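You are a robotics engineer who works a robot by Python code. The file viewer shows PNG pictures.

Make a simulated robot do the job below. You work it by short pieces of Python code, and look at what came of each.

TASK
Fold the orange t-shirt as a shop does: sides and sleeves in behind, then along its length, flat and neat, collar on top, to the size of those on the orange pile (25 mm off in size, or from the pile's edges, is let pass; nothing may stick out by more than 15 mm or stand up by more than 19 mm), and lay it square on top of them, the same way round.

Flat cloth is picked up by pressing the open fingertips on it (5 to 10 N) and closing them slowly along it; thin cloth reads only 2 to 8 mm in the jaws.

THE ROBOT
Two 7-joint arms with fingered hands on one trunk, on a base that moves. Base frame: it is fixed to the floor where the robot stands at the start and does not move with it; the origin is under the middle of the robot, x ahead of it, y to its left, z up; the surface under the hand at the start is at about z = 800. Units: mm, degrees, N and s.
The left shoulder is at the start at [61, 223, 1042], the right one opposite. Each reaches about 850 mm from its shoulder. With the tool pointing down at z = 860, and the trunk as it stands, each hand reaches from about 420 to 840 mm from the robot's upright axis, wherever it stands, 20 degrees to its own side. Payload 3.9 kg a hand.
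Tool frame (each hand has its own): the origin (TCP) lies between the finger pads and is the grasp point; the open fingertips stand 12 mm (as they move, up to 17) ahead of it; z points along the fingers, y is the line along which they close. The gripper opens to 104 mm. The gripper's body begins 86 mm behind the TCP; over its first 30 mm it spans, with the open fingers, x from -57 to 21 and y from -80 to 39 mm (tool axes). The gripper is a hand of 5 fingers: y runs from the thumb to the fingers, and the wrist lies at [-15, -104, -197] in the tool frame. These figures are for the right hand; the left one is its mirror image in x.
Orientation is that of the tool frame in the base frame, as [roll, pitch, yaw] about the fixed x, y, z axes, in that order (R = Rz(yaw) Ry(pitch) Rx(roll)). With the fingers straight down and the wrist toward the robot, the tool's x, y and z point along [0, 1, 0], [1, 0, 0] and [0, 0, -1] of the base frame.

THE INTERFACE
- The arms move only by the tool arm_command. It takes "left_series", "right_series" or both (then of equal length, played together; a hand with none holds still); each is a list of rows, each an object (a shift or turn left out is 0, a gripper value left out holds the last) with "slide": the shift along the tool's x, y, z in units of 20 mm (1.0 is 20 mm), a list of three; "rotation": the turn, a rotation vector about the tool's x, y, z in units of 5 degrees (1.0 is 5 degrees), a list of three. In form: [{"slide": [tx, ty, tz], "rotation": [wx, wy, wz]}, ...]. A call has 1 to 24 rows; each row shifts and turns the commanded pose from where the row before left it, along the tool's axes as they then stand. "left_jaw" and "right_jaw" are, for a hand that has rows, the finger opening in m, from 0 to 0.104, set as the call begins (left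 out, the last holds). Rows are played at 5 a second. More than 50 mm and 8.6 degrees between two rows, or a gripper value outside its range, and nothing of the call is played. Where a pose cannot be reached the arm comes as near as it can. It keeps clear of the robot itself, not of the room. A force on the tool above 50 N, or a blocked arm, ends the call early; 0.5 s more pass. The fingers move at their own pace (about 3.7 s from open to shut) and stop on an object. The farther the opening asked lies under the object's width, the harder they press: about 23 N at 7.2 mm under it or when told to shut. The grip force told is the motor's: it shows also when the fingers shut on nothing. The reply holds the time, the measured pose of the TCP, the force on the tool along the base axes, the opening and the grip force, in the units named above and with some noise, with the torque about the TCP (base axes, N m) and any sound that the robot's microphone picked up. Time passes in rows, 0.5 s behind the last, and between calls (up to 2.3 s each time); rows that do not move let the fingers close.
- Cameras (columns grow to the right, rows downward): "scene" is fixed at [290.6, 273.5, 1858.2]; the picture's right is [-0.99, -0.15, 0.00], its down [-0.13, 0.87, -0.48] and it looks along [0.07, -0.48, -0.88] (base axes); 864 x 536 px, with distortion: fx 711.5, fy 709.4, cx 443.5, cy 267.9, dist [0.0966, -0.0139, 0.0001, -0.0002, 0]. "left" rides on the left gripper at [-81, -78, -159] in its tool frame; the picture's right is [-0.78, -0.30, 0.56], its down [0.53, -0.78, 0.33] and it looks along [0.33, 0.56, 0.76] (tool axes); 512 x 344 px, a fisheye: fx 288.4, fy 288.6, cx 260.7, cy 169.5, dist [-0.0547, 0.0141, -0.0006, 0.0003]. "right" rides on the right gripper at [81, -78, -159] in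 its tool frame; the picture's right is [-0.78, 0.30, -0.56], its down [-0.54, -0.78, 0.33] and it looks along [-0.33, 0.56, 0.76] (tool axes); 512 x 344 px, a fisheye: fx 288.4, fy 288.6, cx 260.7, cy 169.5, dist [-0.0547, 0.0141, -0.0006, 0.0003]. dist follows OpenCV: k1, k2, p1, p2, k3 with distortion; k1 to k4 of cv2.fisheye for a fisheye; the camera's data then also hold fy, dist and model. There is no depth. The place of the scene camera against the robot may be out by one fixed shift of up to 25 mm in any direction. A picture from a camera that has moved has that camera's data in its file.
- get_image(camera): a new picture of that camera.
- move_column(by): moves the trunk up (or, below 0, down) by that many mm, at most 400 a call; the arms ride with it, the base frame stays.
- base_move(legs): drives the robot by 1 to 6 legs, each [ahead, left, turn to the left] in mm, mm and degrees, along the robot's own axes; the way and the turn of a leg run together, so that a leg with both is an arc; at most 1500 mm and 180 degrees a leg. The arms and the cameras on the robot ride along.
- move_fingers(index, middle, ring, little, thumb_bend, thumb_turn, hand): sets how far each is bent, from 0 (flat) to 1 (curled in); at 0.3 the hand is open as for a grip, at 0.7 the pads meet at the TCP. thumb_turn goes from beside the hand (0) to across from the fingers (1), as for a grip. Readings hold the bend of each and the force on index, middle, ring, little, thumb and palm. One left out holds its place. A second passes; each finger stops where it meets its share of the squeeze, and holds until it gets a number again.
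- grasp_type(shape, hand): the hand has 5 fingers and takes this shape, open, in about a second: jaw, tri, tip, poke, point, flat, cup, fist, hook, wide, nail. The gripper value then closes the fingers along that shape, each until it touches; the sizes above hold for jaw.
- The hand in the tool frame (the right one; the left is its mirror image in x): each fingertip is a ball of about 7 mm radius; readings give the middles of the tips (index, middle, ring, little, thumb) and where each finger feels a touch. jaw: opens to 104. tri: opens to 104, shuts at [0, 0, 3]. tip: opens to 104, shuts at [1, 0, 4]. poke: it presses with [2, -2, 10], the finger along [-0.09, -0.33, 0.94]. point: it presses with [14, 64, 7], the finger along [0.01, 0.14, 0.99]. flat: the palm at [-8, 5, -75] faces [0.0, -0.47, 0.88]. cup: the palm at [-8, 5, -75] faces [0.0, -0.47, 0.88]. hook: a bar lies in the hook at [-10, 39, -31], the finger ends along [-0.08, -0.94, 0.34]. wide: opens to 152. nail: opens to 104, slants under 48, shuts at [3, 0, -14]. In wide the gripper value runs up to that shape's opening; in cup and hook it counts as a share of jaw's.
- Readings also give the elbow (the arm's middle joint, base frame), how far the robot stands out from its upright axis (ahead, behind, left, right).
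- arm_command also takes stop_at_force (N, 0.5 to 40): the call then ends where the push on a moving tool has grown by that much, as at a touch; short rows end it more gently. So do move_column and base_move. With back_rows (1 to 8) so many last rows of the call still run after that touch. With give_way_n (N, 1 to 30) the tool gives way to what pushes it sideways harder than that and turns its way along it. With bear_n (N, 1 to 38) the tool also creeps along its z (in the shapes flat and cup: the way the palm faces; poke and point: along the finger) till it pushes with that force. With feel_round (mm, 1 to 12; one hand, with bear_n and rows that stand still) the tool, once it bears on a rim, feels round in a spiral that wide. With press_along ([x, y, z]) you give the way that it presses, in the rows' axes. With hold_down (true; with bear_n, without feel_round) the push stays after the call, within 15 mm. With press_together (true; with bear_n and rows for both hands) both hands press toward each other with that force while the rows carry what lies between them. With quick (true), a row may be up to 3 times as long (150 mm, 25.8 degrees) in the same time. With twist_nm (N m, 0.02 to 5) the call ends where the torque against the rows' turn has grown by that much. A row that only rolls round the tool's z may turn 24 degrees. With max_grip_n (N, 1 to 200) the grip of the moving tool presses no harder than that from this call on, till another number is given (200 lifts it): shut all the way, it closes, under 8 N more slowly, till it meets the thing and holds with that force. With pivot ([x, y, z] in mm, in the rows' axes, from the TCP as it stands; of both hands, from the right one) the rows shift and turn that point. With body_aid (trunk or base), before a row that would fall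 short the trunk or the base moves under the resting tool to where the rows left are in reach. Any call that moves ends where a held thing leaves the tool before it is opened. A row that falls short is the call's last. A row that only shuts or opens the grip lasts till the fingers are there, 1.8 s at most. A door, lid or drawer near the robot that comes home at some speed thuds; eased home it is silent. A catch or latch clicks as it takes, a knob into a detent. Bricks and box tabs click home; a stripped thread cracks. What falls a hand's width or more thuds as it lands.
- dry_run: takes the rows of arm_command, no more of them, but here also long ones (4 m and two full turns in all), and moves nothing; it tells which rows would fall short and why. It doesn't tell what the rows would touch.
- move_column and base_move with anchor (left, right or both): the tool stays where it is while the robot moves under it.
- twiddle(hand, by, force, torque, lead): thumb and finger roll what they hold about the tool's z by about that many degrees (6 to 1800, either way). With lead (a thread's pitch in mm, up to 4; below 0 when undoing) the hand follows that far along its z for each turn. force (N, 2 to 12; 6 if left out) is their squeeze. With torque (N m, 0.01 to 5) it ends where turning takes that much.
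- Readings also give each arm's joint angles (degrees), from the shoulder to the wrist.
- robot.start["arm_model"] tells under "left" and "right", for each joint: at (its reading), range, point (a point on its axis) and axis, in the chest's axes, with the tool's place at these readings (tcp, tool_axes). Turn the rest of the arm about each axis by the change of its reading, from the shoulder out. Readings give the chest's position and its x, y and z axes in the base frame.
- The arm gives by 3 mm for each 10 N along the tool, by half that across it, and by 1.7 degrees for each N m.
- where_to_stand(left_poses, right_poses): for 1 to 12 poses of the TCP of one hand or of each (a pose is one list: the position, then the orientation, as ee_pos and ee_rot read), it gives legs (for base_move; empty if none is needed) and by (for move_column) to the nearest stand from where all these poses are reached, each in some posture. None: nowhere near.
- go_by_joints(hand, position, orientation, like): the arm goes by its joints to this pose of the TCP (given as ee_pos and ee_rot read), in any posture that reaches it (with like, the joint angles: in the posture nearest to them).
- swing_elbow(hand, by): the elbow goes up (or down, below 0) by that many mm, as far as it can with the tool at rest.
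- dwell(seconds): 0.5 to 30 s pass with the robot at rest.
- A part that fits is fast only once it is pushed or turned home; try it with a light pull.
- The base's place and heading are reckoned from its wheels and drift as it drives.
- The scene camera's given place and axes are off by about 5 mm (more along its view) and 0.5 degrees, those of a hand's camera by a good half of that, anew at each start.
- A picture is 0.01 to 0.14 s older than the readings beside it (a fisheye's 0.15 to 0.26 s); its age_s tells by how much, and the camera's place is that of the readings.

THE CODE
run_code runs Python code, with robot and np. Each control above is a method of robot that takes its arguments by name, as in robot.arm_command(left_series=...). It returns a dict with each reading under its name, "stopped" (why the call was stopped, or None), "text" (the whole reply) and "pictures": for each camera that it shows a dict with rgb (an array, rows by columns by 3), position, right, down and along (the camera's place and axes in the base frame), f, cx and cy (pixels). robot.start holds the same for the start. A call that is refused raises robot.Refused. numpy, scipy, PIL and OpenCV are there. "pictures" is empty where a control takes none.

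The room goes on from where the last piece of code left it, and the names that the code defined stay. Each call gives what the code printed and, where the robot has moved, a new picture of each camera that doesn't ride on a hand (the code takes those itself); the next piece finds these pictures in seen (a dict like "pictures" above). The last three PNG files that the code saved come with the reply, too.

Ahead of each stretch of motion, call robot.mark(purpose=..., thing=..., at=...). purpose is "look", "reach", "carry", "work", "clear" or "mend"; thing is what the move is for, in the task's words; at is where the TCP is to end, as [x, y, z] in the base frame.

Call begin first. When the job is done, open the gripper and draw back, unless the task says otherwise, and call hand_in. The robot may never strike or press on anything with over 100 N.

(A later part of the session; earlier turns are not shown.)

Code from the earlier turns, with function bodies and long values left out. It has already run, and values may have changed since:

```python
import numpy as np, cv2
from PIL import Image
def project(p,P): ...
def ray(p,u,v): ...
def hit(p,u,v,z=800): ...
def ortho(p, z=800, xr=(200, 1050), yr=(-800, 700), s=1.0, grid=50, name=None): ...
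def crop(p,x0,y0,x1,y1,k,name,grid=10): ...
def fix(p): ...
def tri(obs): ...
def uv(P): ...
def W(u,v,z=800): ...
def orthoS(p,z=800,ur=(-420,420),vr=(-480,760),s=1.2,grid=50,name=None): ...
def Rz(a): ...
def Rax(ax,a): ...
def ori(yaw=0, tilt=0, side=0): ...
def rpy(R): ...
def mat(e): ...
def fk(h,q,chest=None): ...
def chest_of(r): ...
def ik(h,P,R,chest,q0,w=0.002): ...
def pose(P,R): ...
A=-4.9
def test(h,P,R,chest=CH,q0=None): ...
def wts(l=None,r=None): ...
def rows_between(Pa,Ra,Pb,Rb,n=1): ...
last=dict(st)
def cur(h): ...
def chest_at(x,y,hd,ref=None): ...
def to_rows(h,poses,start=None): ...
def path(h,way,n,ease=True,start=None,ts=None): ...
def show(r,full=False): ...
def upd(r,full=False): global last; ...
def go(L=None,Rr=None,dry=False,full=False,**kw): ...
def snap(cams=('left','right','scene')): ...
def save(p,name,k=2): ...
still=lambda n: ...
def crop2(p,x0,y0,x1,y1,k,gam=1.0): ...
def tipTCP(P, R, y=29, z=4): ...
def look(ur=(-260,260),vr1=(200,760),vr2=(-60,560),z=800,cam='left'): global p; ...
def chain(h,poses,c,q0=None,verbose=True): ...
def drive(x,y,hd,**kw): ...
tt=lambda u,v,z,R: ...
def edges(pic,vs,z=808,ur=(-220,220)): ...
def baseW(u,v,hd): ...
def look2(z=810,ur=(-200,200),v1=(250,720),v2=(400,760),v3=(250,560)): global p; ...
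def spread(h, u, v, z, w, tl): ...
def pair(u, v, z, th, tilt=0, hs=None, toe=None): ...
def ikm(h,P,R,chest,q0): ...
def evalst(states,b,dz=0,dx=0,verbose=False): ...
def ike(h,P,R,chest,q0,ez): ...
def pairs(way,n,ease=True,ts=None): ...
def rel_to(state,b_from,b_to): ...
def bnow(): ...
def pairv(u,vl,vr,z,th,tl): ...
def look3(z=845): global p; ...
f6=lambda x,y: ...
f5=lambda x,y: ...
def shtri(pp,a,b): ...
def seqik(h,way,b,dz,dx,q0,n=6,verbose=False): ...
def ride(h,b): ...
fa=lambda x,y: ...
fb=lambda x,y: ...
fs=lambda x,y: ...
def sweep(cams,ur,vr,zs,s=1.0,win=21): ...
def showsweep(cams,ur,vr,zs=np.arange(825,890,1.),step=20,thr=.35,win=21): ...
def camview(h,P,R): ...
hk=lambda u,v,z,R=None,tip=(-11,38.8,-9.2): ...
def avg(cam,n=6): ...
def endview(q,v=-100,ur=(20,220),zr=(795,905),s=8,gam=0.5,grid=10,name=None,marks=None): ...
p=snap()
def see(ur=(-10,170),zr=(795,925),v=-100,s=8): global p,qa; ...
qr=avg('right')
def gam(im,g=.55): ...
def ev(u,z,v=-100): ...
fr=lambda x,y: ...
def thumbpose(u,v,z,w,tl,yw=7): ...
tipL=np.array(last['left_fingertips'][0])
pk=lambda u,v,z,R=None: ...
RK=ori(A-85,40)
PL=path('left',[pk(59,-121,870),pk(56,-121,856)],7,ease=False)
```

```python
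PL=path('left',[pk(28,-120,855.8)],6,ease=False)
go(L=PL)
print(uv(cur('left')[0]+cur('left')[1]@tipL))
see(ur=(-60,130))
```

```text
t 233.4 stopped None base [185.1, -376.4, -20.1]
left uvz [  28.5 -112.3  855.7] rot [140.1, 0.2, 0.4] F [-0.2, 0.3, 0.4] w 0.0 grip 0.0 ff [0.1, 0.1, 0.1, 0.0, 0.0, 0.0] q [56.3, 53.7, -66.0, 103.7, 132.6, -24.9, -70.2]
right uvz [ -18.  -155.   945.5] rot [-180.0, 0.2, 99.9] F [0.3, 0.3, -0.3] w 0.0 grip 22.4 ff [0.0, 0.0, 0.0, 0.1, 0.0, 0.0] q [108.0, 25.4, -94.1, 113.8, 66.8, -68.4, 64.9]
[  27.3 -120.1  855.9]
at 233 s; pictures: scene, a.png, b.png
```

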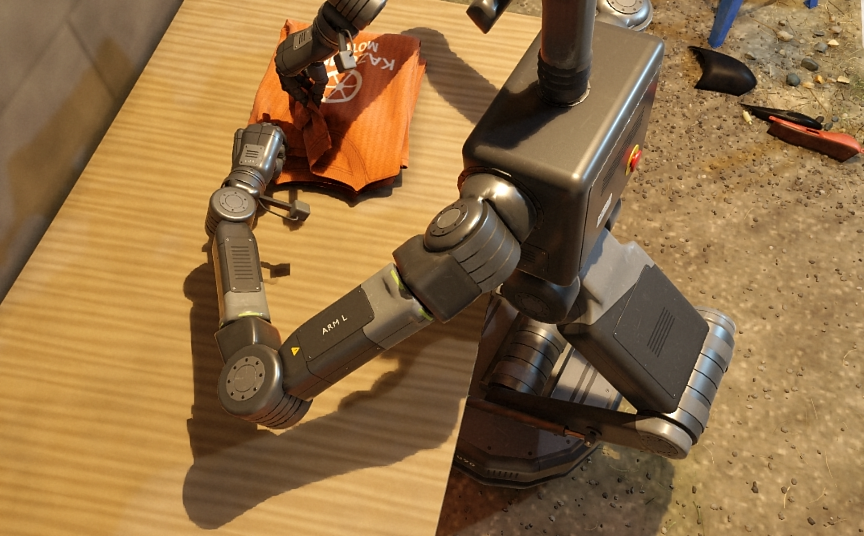

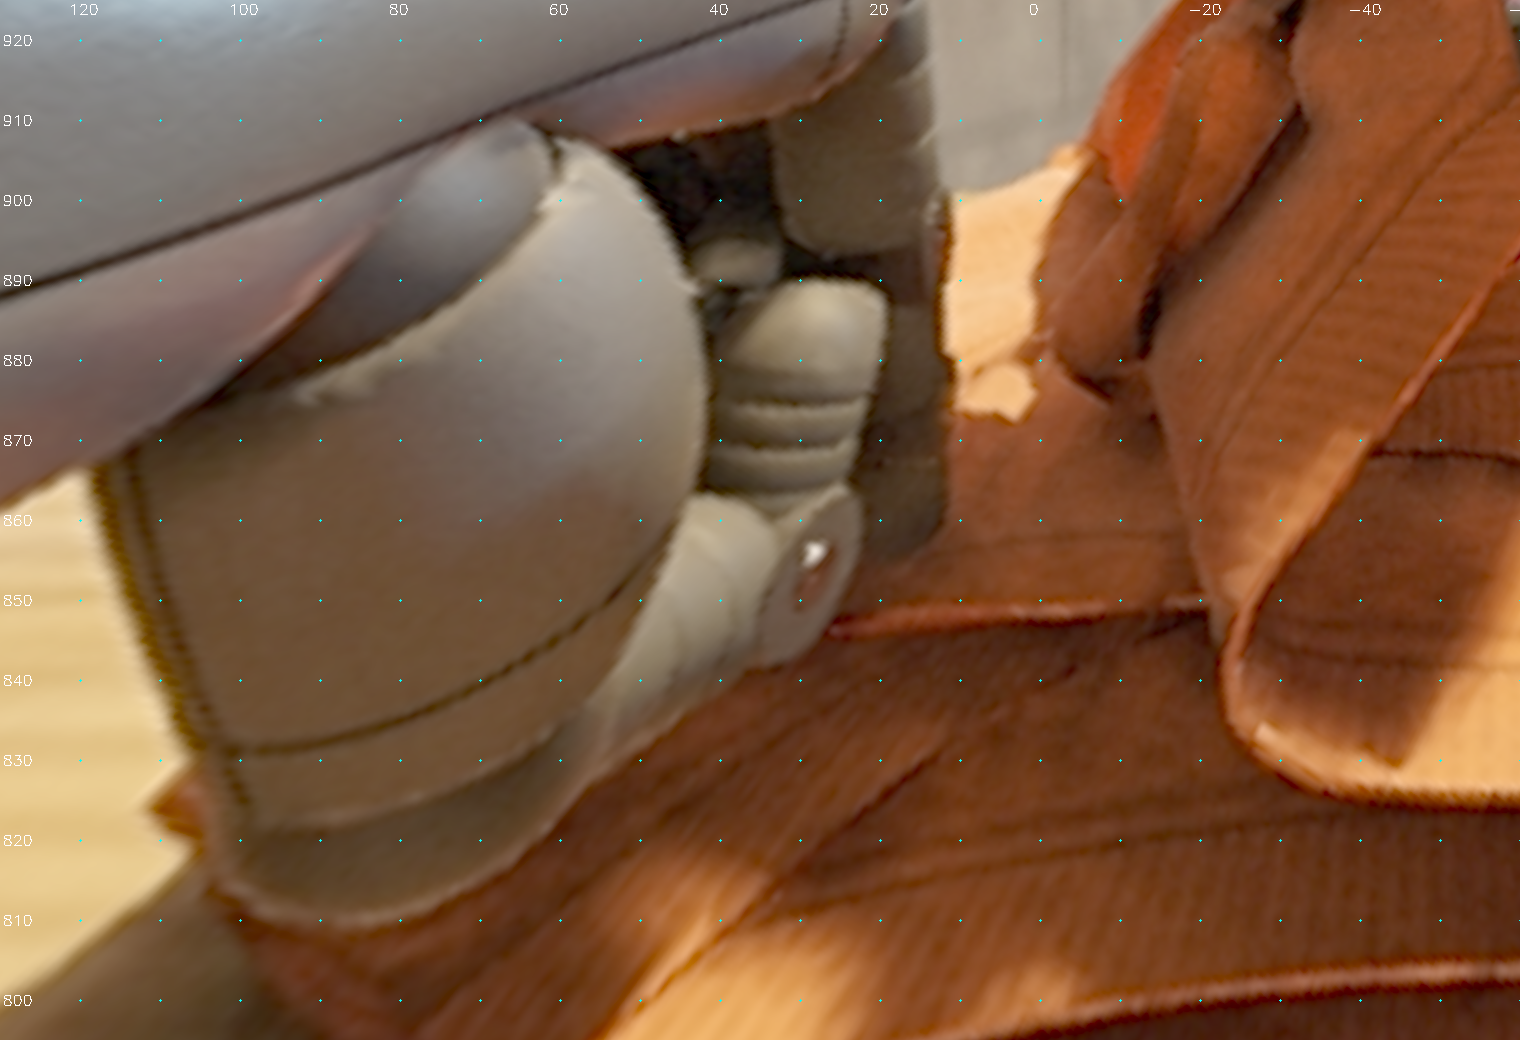

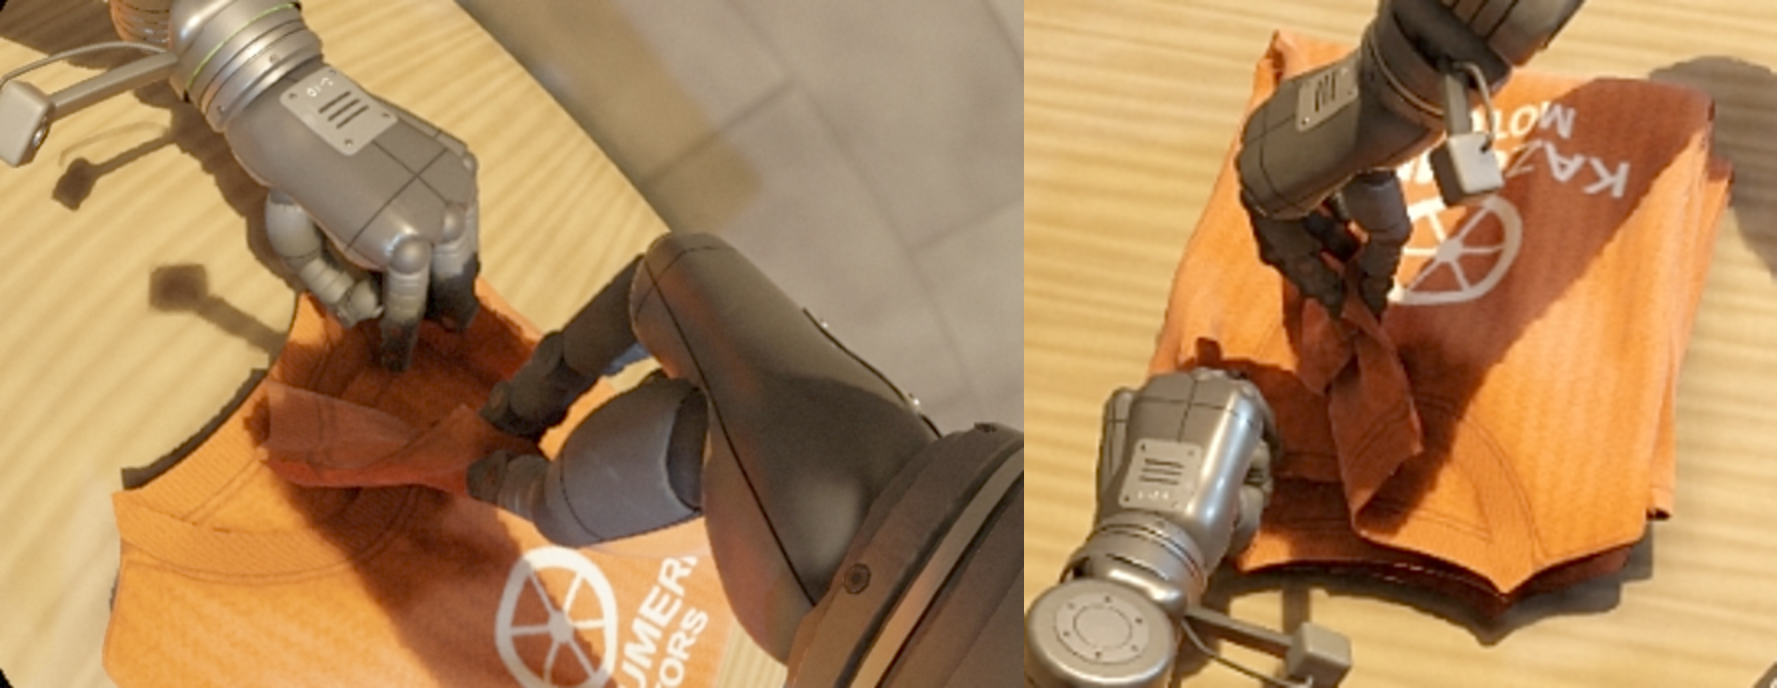

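```python
def zoomR(x0=120,y0=110,x1=320,y1=270,k=8,g=.45,name='a.png'):
    global qr
    qr=avg('right',8);a=qr['rgb'][y0:y1,x0:x1]
    a=cv2.resize(a,None,fx=k,fy=k,interpolation=cv2.INTER_CUBIC);Image.fromarray((np.clip(a/255,0,1)**g*255).astype(np.uint8)).save(name)
zoomR()
qs=avg('scene',6);qs['rgb']=qs['rgb'].astype(np.uint8)
Image.fromarray(crop2(qs,225,60,345,195,9,0.5)).save('c.png')
```

```text
at 233 s; pictures: a.png, c.png
```

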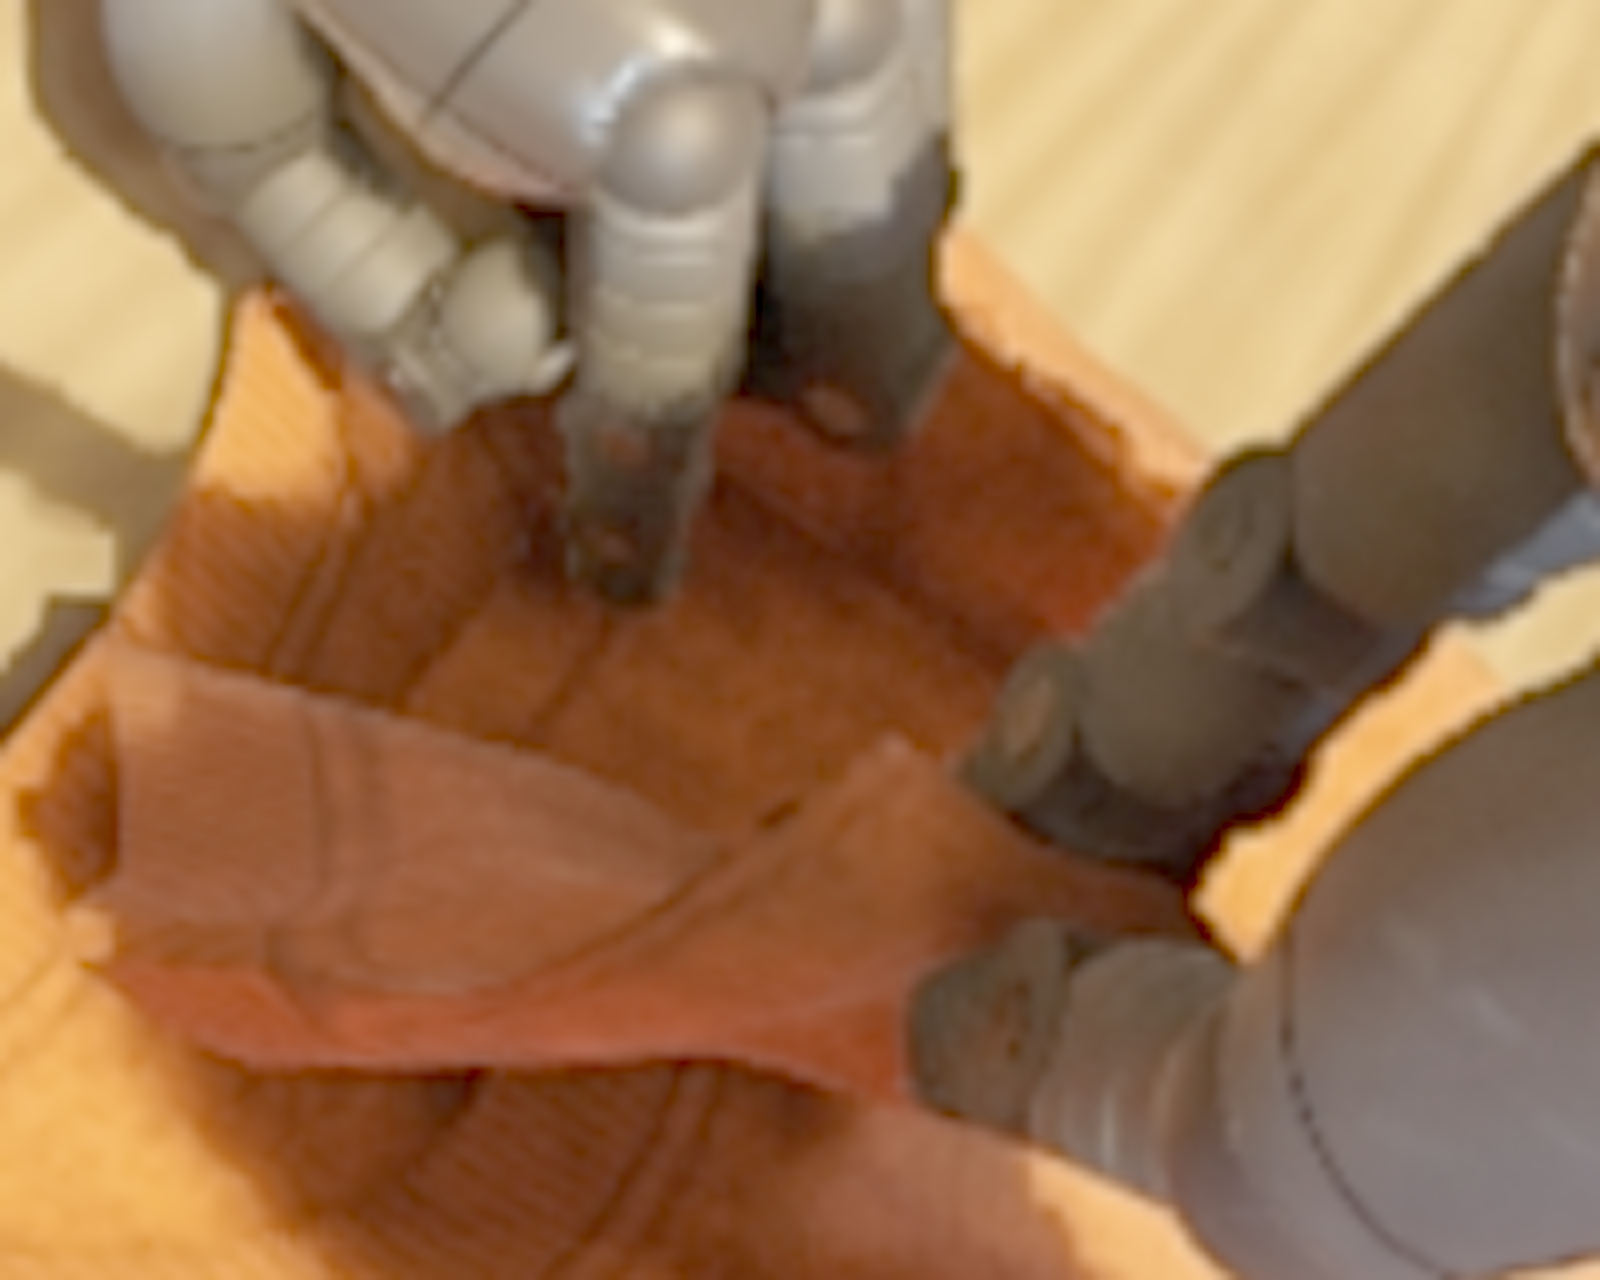

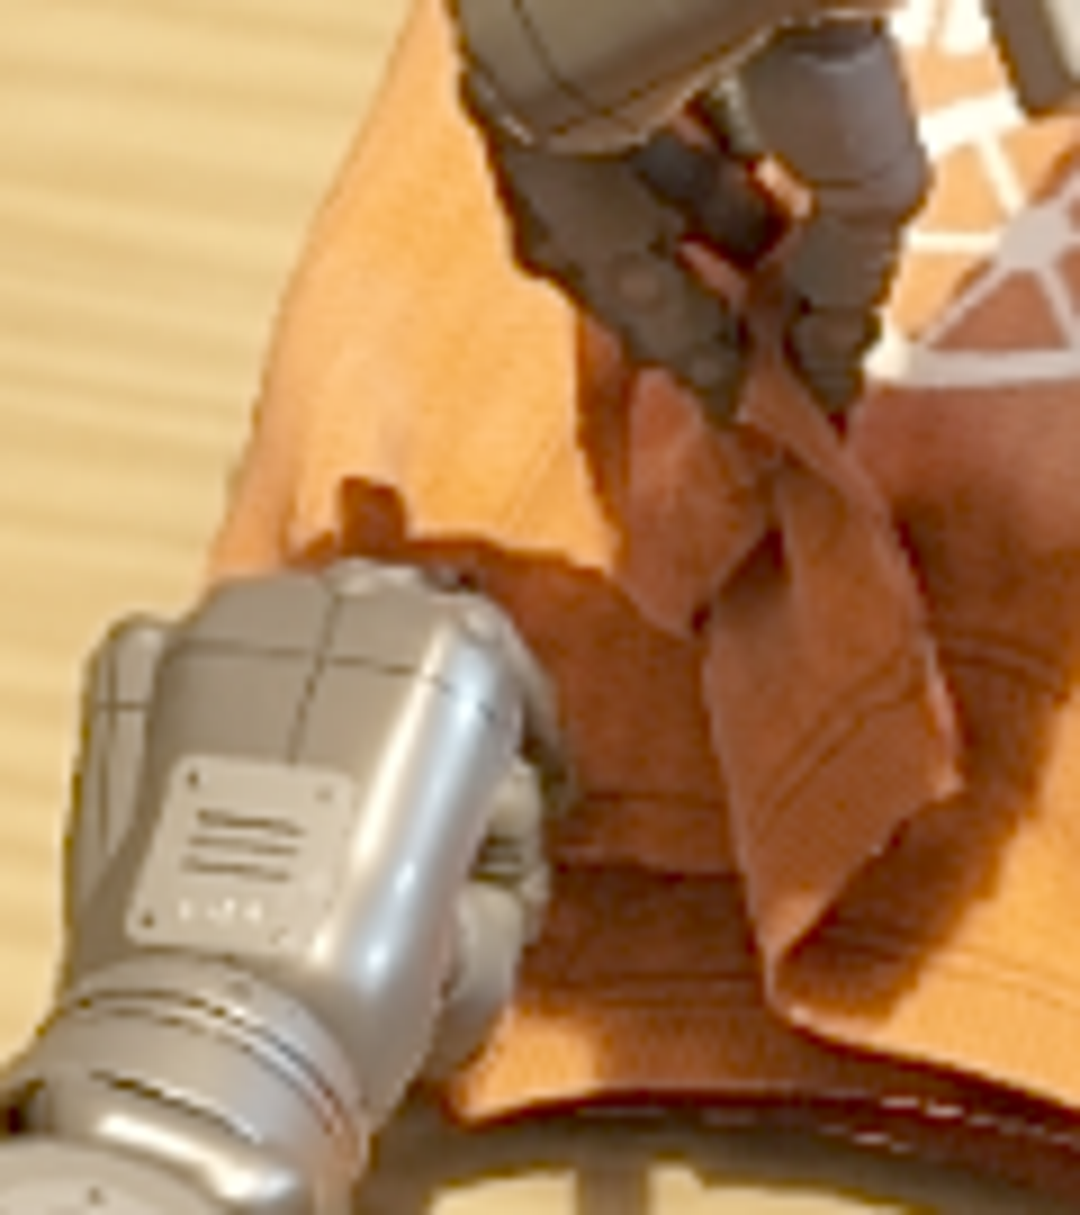

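```python
RK=ori(A-85,43)
PL=path('left',[pk(30,-118,876),pk(55,-124,888),pk(78,-132,884)],7)
go(L=PL+[pk(72,-134,856),pk(25,-132,856)],dry=True)
go(L=PL)
see(ur=(-40,150));zoomR(name='c.png',x0=140,y0=100,x1=320,y1=240)
```

```text
every row is in reach
left fingertips at the last pose, as now bent (base frame): [[665.0, -486.0, 853.0], [676.0, -449.0, 887.0], [692.0, -442.0, 890.0], [704.0, -436.0, 893.0], [661.0, -454.0, 883.0]]
t 235.8 stopped None base [185.1, -376.4, -20.1]
left uvz [  79.5 -124.2  882.2] rot [137.3, -0.1, 0.0] F [-0.4, 0.1, 0.8] w 0.0 grip 0.1 ff [0.0, 0.0, 0.0, 0.0, 0.1, 0.0] q [59.1, 47.6, -61.6, 92.4, 136.2, -32.7, -73.2]
right uvz [ -17.9 -155.1  945.5] rot [-180.0, 0.2, 99.9] F [0.2, 0.0, -0.4] w 0.0 grip 23.0 ff [0.0, 0.0, 0.1, 0.0, 0.0, 0.0] q [107.9, 25.4, -94.2, 113.8, 66.7, -68.3, 64.9]
at 236 s; pictures: scene, a.png, b.png, c.png
```

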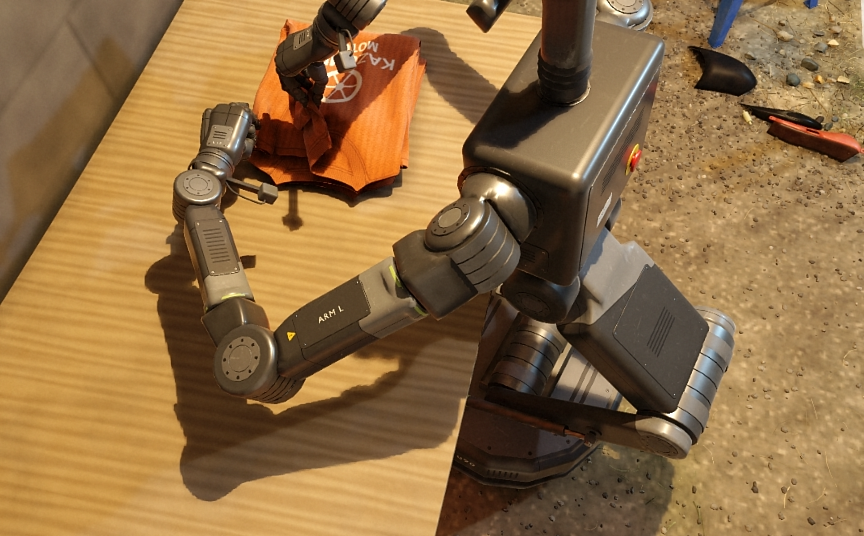

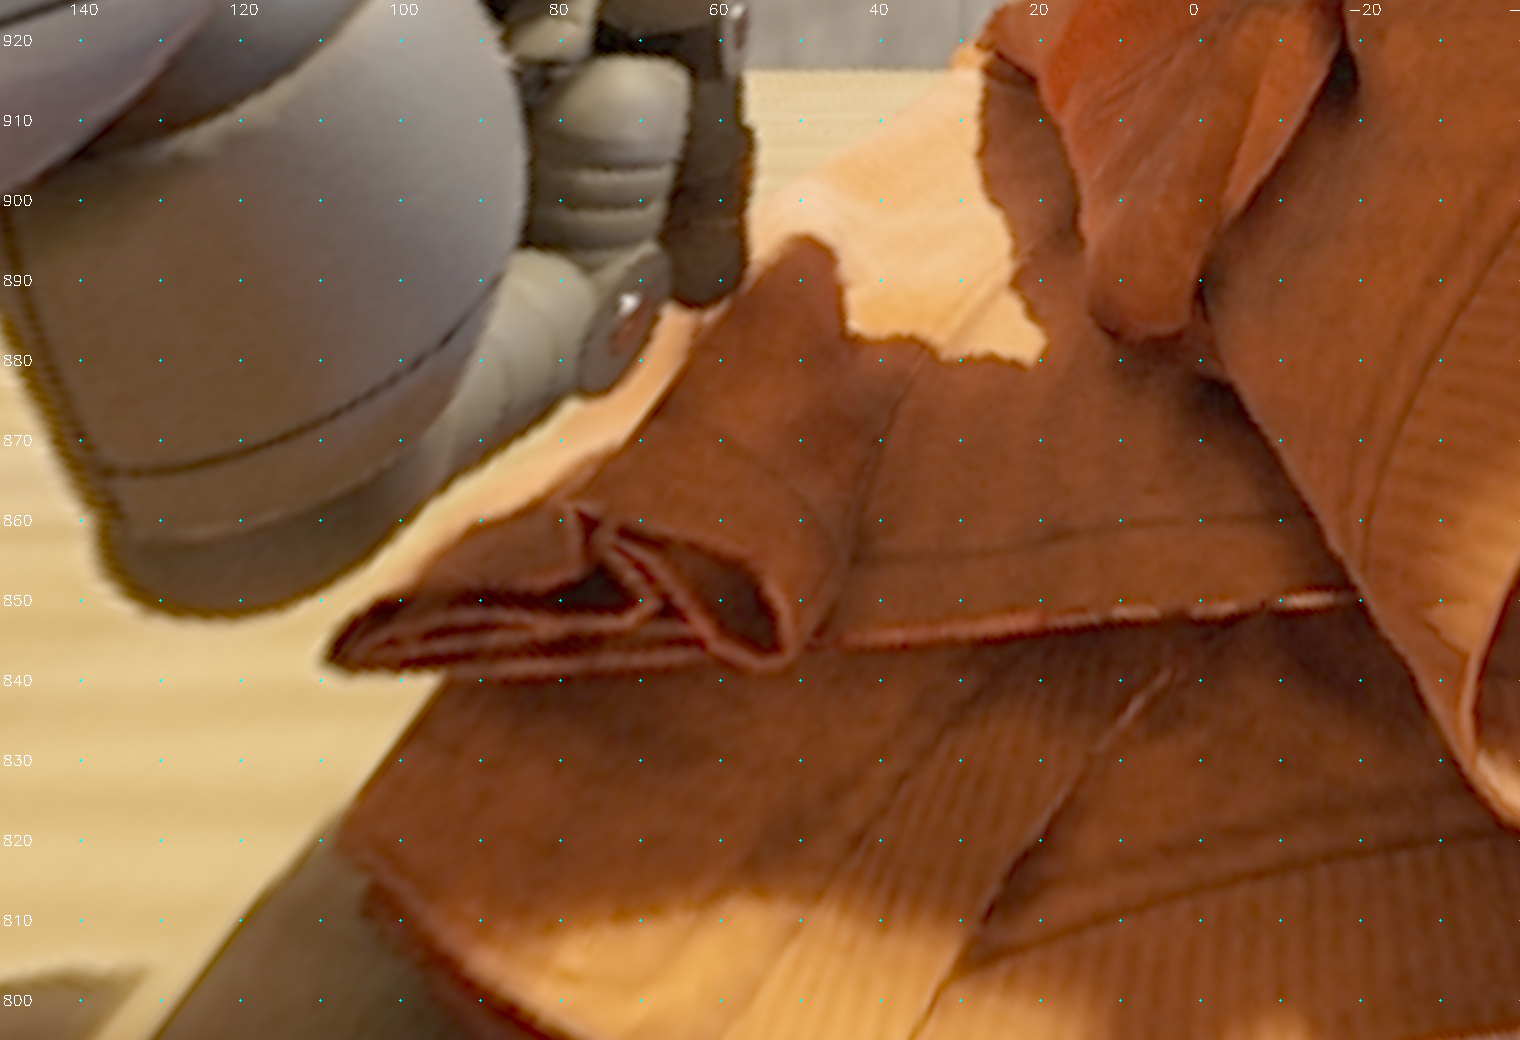

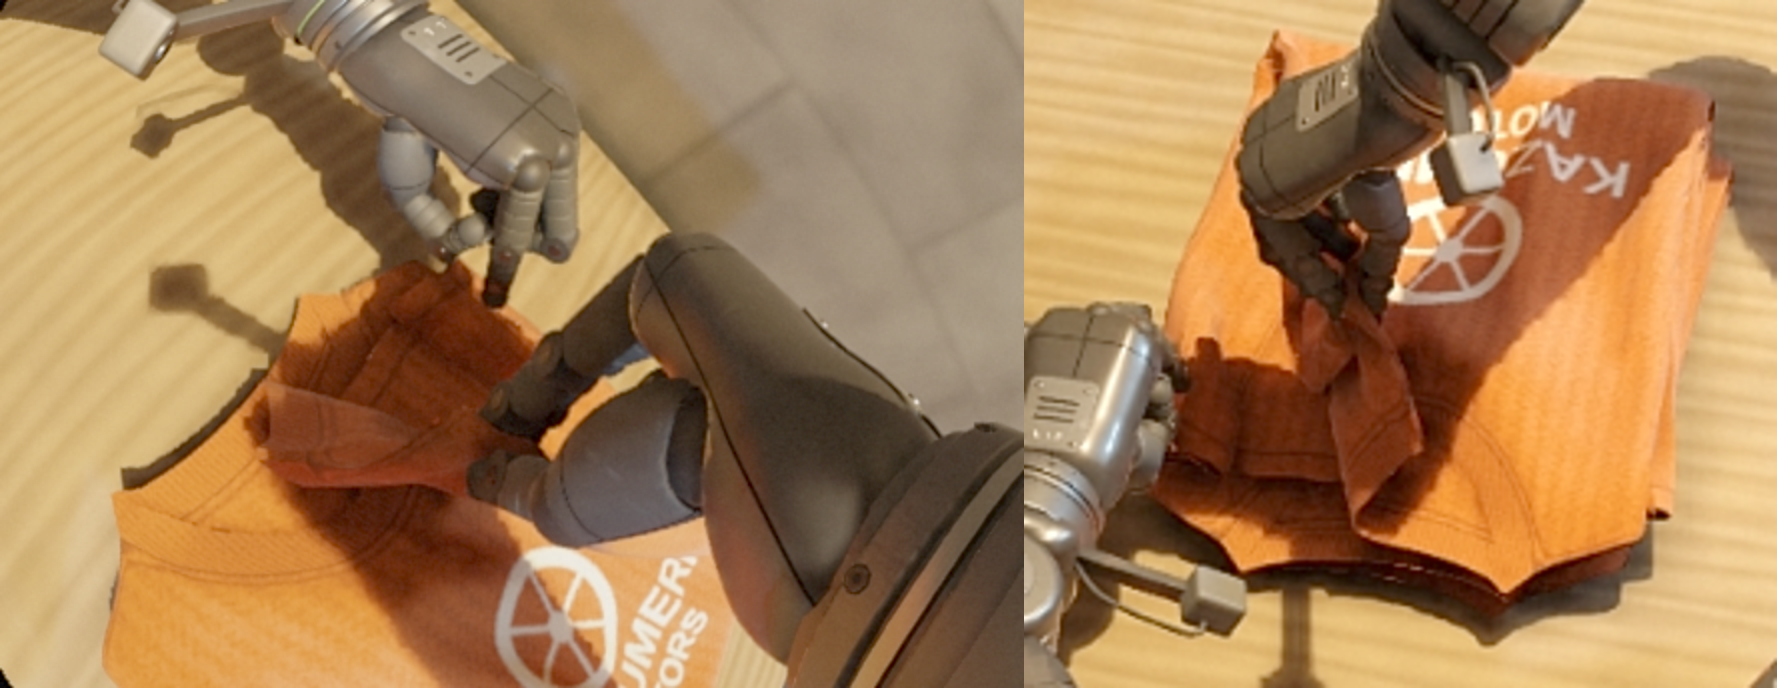

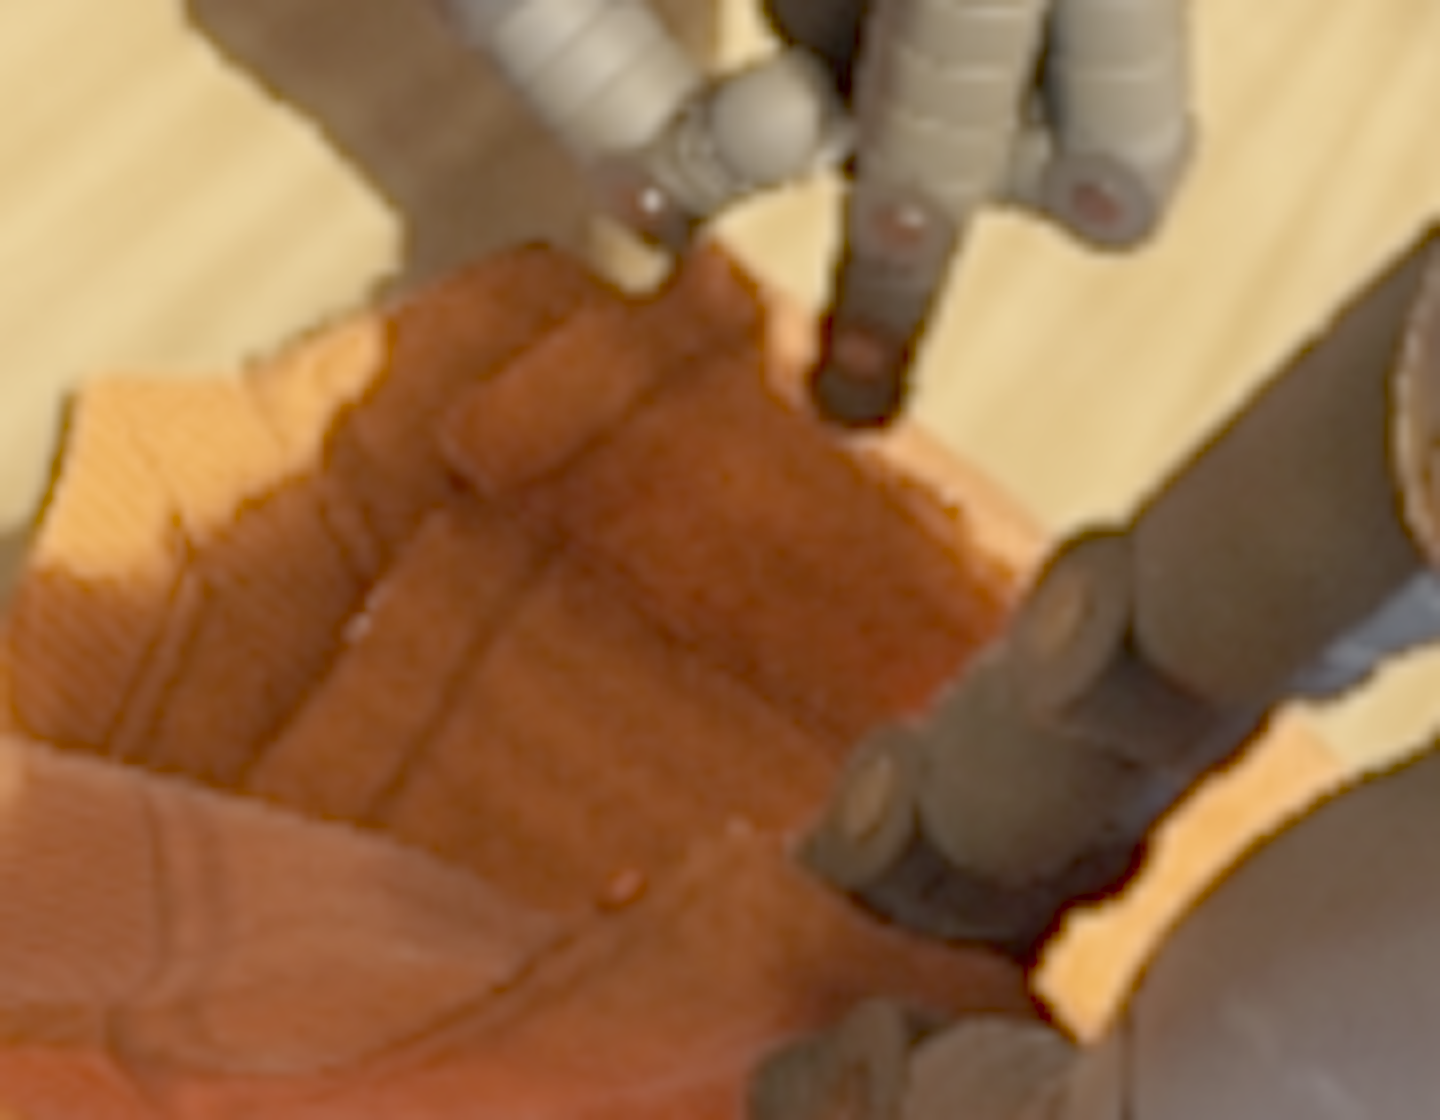

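```python
RT=ori(A-85,33)
def thumbL(u,v,z,w,R=None):
    R=RT if R is None else R
    return W(u,v,z)-R@np.array([0,-(w/2+7.5),3.0]),R
go(L=path('left',[(W(78,-95,903),RT)],4))
r=upd(robot.grasp_type(shape='jaw',hand='left'))
PL=path('left',[thumbL(64,-78,880,30),thumbL(60,-86,853.5,30)],13)
go(L=PL,dry=True)
```

```text
t 237.1 stopped None base [185.1, -376.4, -20.1]
left uvz [ 78.4 -94.1 903. ] rot [146.7, 0.0, 0.0] F [-1.0, -0.1, 0.5] w 0.0 grip 0.1 ff [0.1, 0.0, 0.0, 0.1, 0.0, 0.0] q [71.9, 53.6, -71.6, 96.5, 129.2, -34.6, -58.7]
right uvz [ -17.7 -155.1  945.4] rot [-180.0, 0.2, 99.9] F [0.1, 0.1, -0.4] w 0.0 grip 23.2 ff [0.0, 0.0, 0.1, 0.1, 0.0, 0.1] q [108.0, 25.4, -94.1, 113.8, 66.8, -68.4, 64.9]
t 238.0 stopped None base [185.1, -376.4, -20.1]
left uvz [ 78.4 -94.2 903. ] rot [146.7, -0.1, 0.1] F [-0.9, -0.1, 0.7] w 95.0 grip 0.2 ff [0.0, 0.0, 0.0, 0.0, 0.0, 0.0] q [71.9, 53.6, -71.5, 96.5, 129.2, -34.6, -58.8]
right uvz [ -17.9 -155.   945.4] rot [-180.0, 0.2, 99.9] F [0.1, 0.0, -0.4] w 0.0 grip 22.5 ff [0.1, 0.1, 0.0, 0.0, 0.1, 0.0] q [108.0, 25.5, -94.1, 113.9, 66.8, -68.4, 64.9]
every row is in reach
left fingertips at the last pose, as now bent (base frame): [[697.0, -516.0, 897.0], [714.0, -514.0, 895.0], [730.0, -512.0, 897.0], [747.0, -501.0, 910.0], [703.0, -419.0, 836.0]]
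at 238 s; pictures: scene
```

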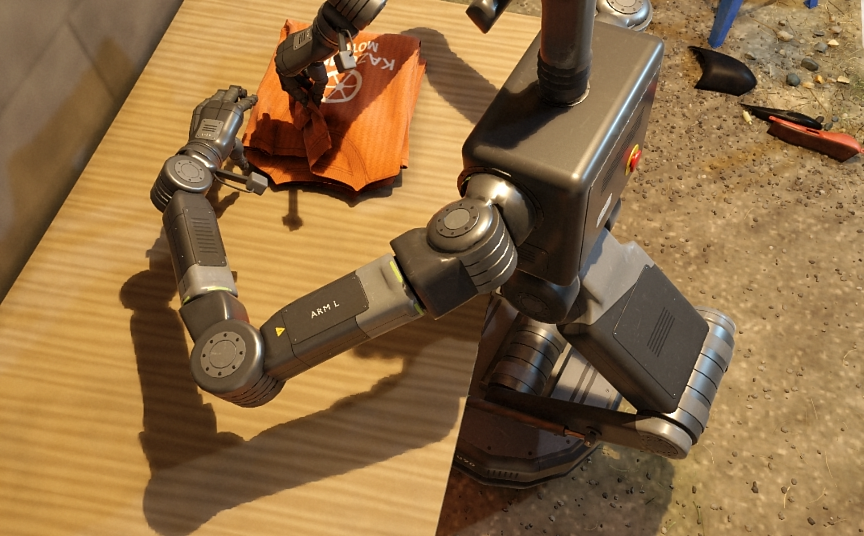

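```python
PL=path('left',[thumbL(64,-80,878,30),thumbL(60,-86,853.5,30)],15)
go(L=PL,left_jaw=0.030)
tipsL=lambda:[uv(cur('left')[0]+cur('left')[1]@np.array(t)) for t in last['left_fingertips']]
tipsR=lambda:[uv(cur('right')[0]+cur('right')[1]@np.array(t)) for t in last['right_fingertips']]
print(tipsL())
see(ur=(-40,150));zoomR(name='c.png',x0=140,y0=100,x1=320,y1=240)
```

```text
t 241.7 stopped None base [185.1, -376.4, -20.1]
left uvz [  60.8 -103.5  868.7] rot [147.1, 0.0, 0.0] F [-0.6, 0.1, 0.6] w 29.6 grip 0.1 ff [0.0, 0.0, 0.0, 0.0, 0.1, 0.0] q [67.7, 52.9, -72.3, 98.6, 126.6, -30.8, -59.6]
right uvz [ -17.9 -155.1  945.5] rot [-180.0, 0.2, 99.9] F [0.0, 0.0, -0.5] w 0.0 grip 23.1 ff [0.0, 0.0, 0.0, 0.0, 0.1, 0.0] q [108.0, 25.5, -94.1, 113.8, 66.8, -68.4, 64.9]
[array([  56.1, -124.7,  877.1]), array([  72.7, -122.5,  877.4]), array([  90.1, -120.9,  880.9]), array([ 105. , -114.7,  891.7]), array([ 59.3, -86.4, 853.8])]
at 242 s; pictures: scene, a.png, b.png, c.png
```

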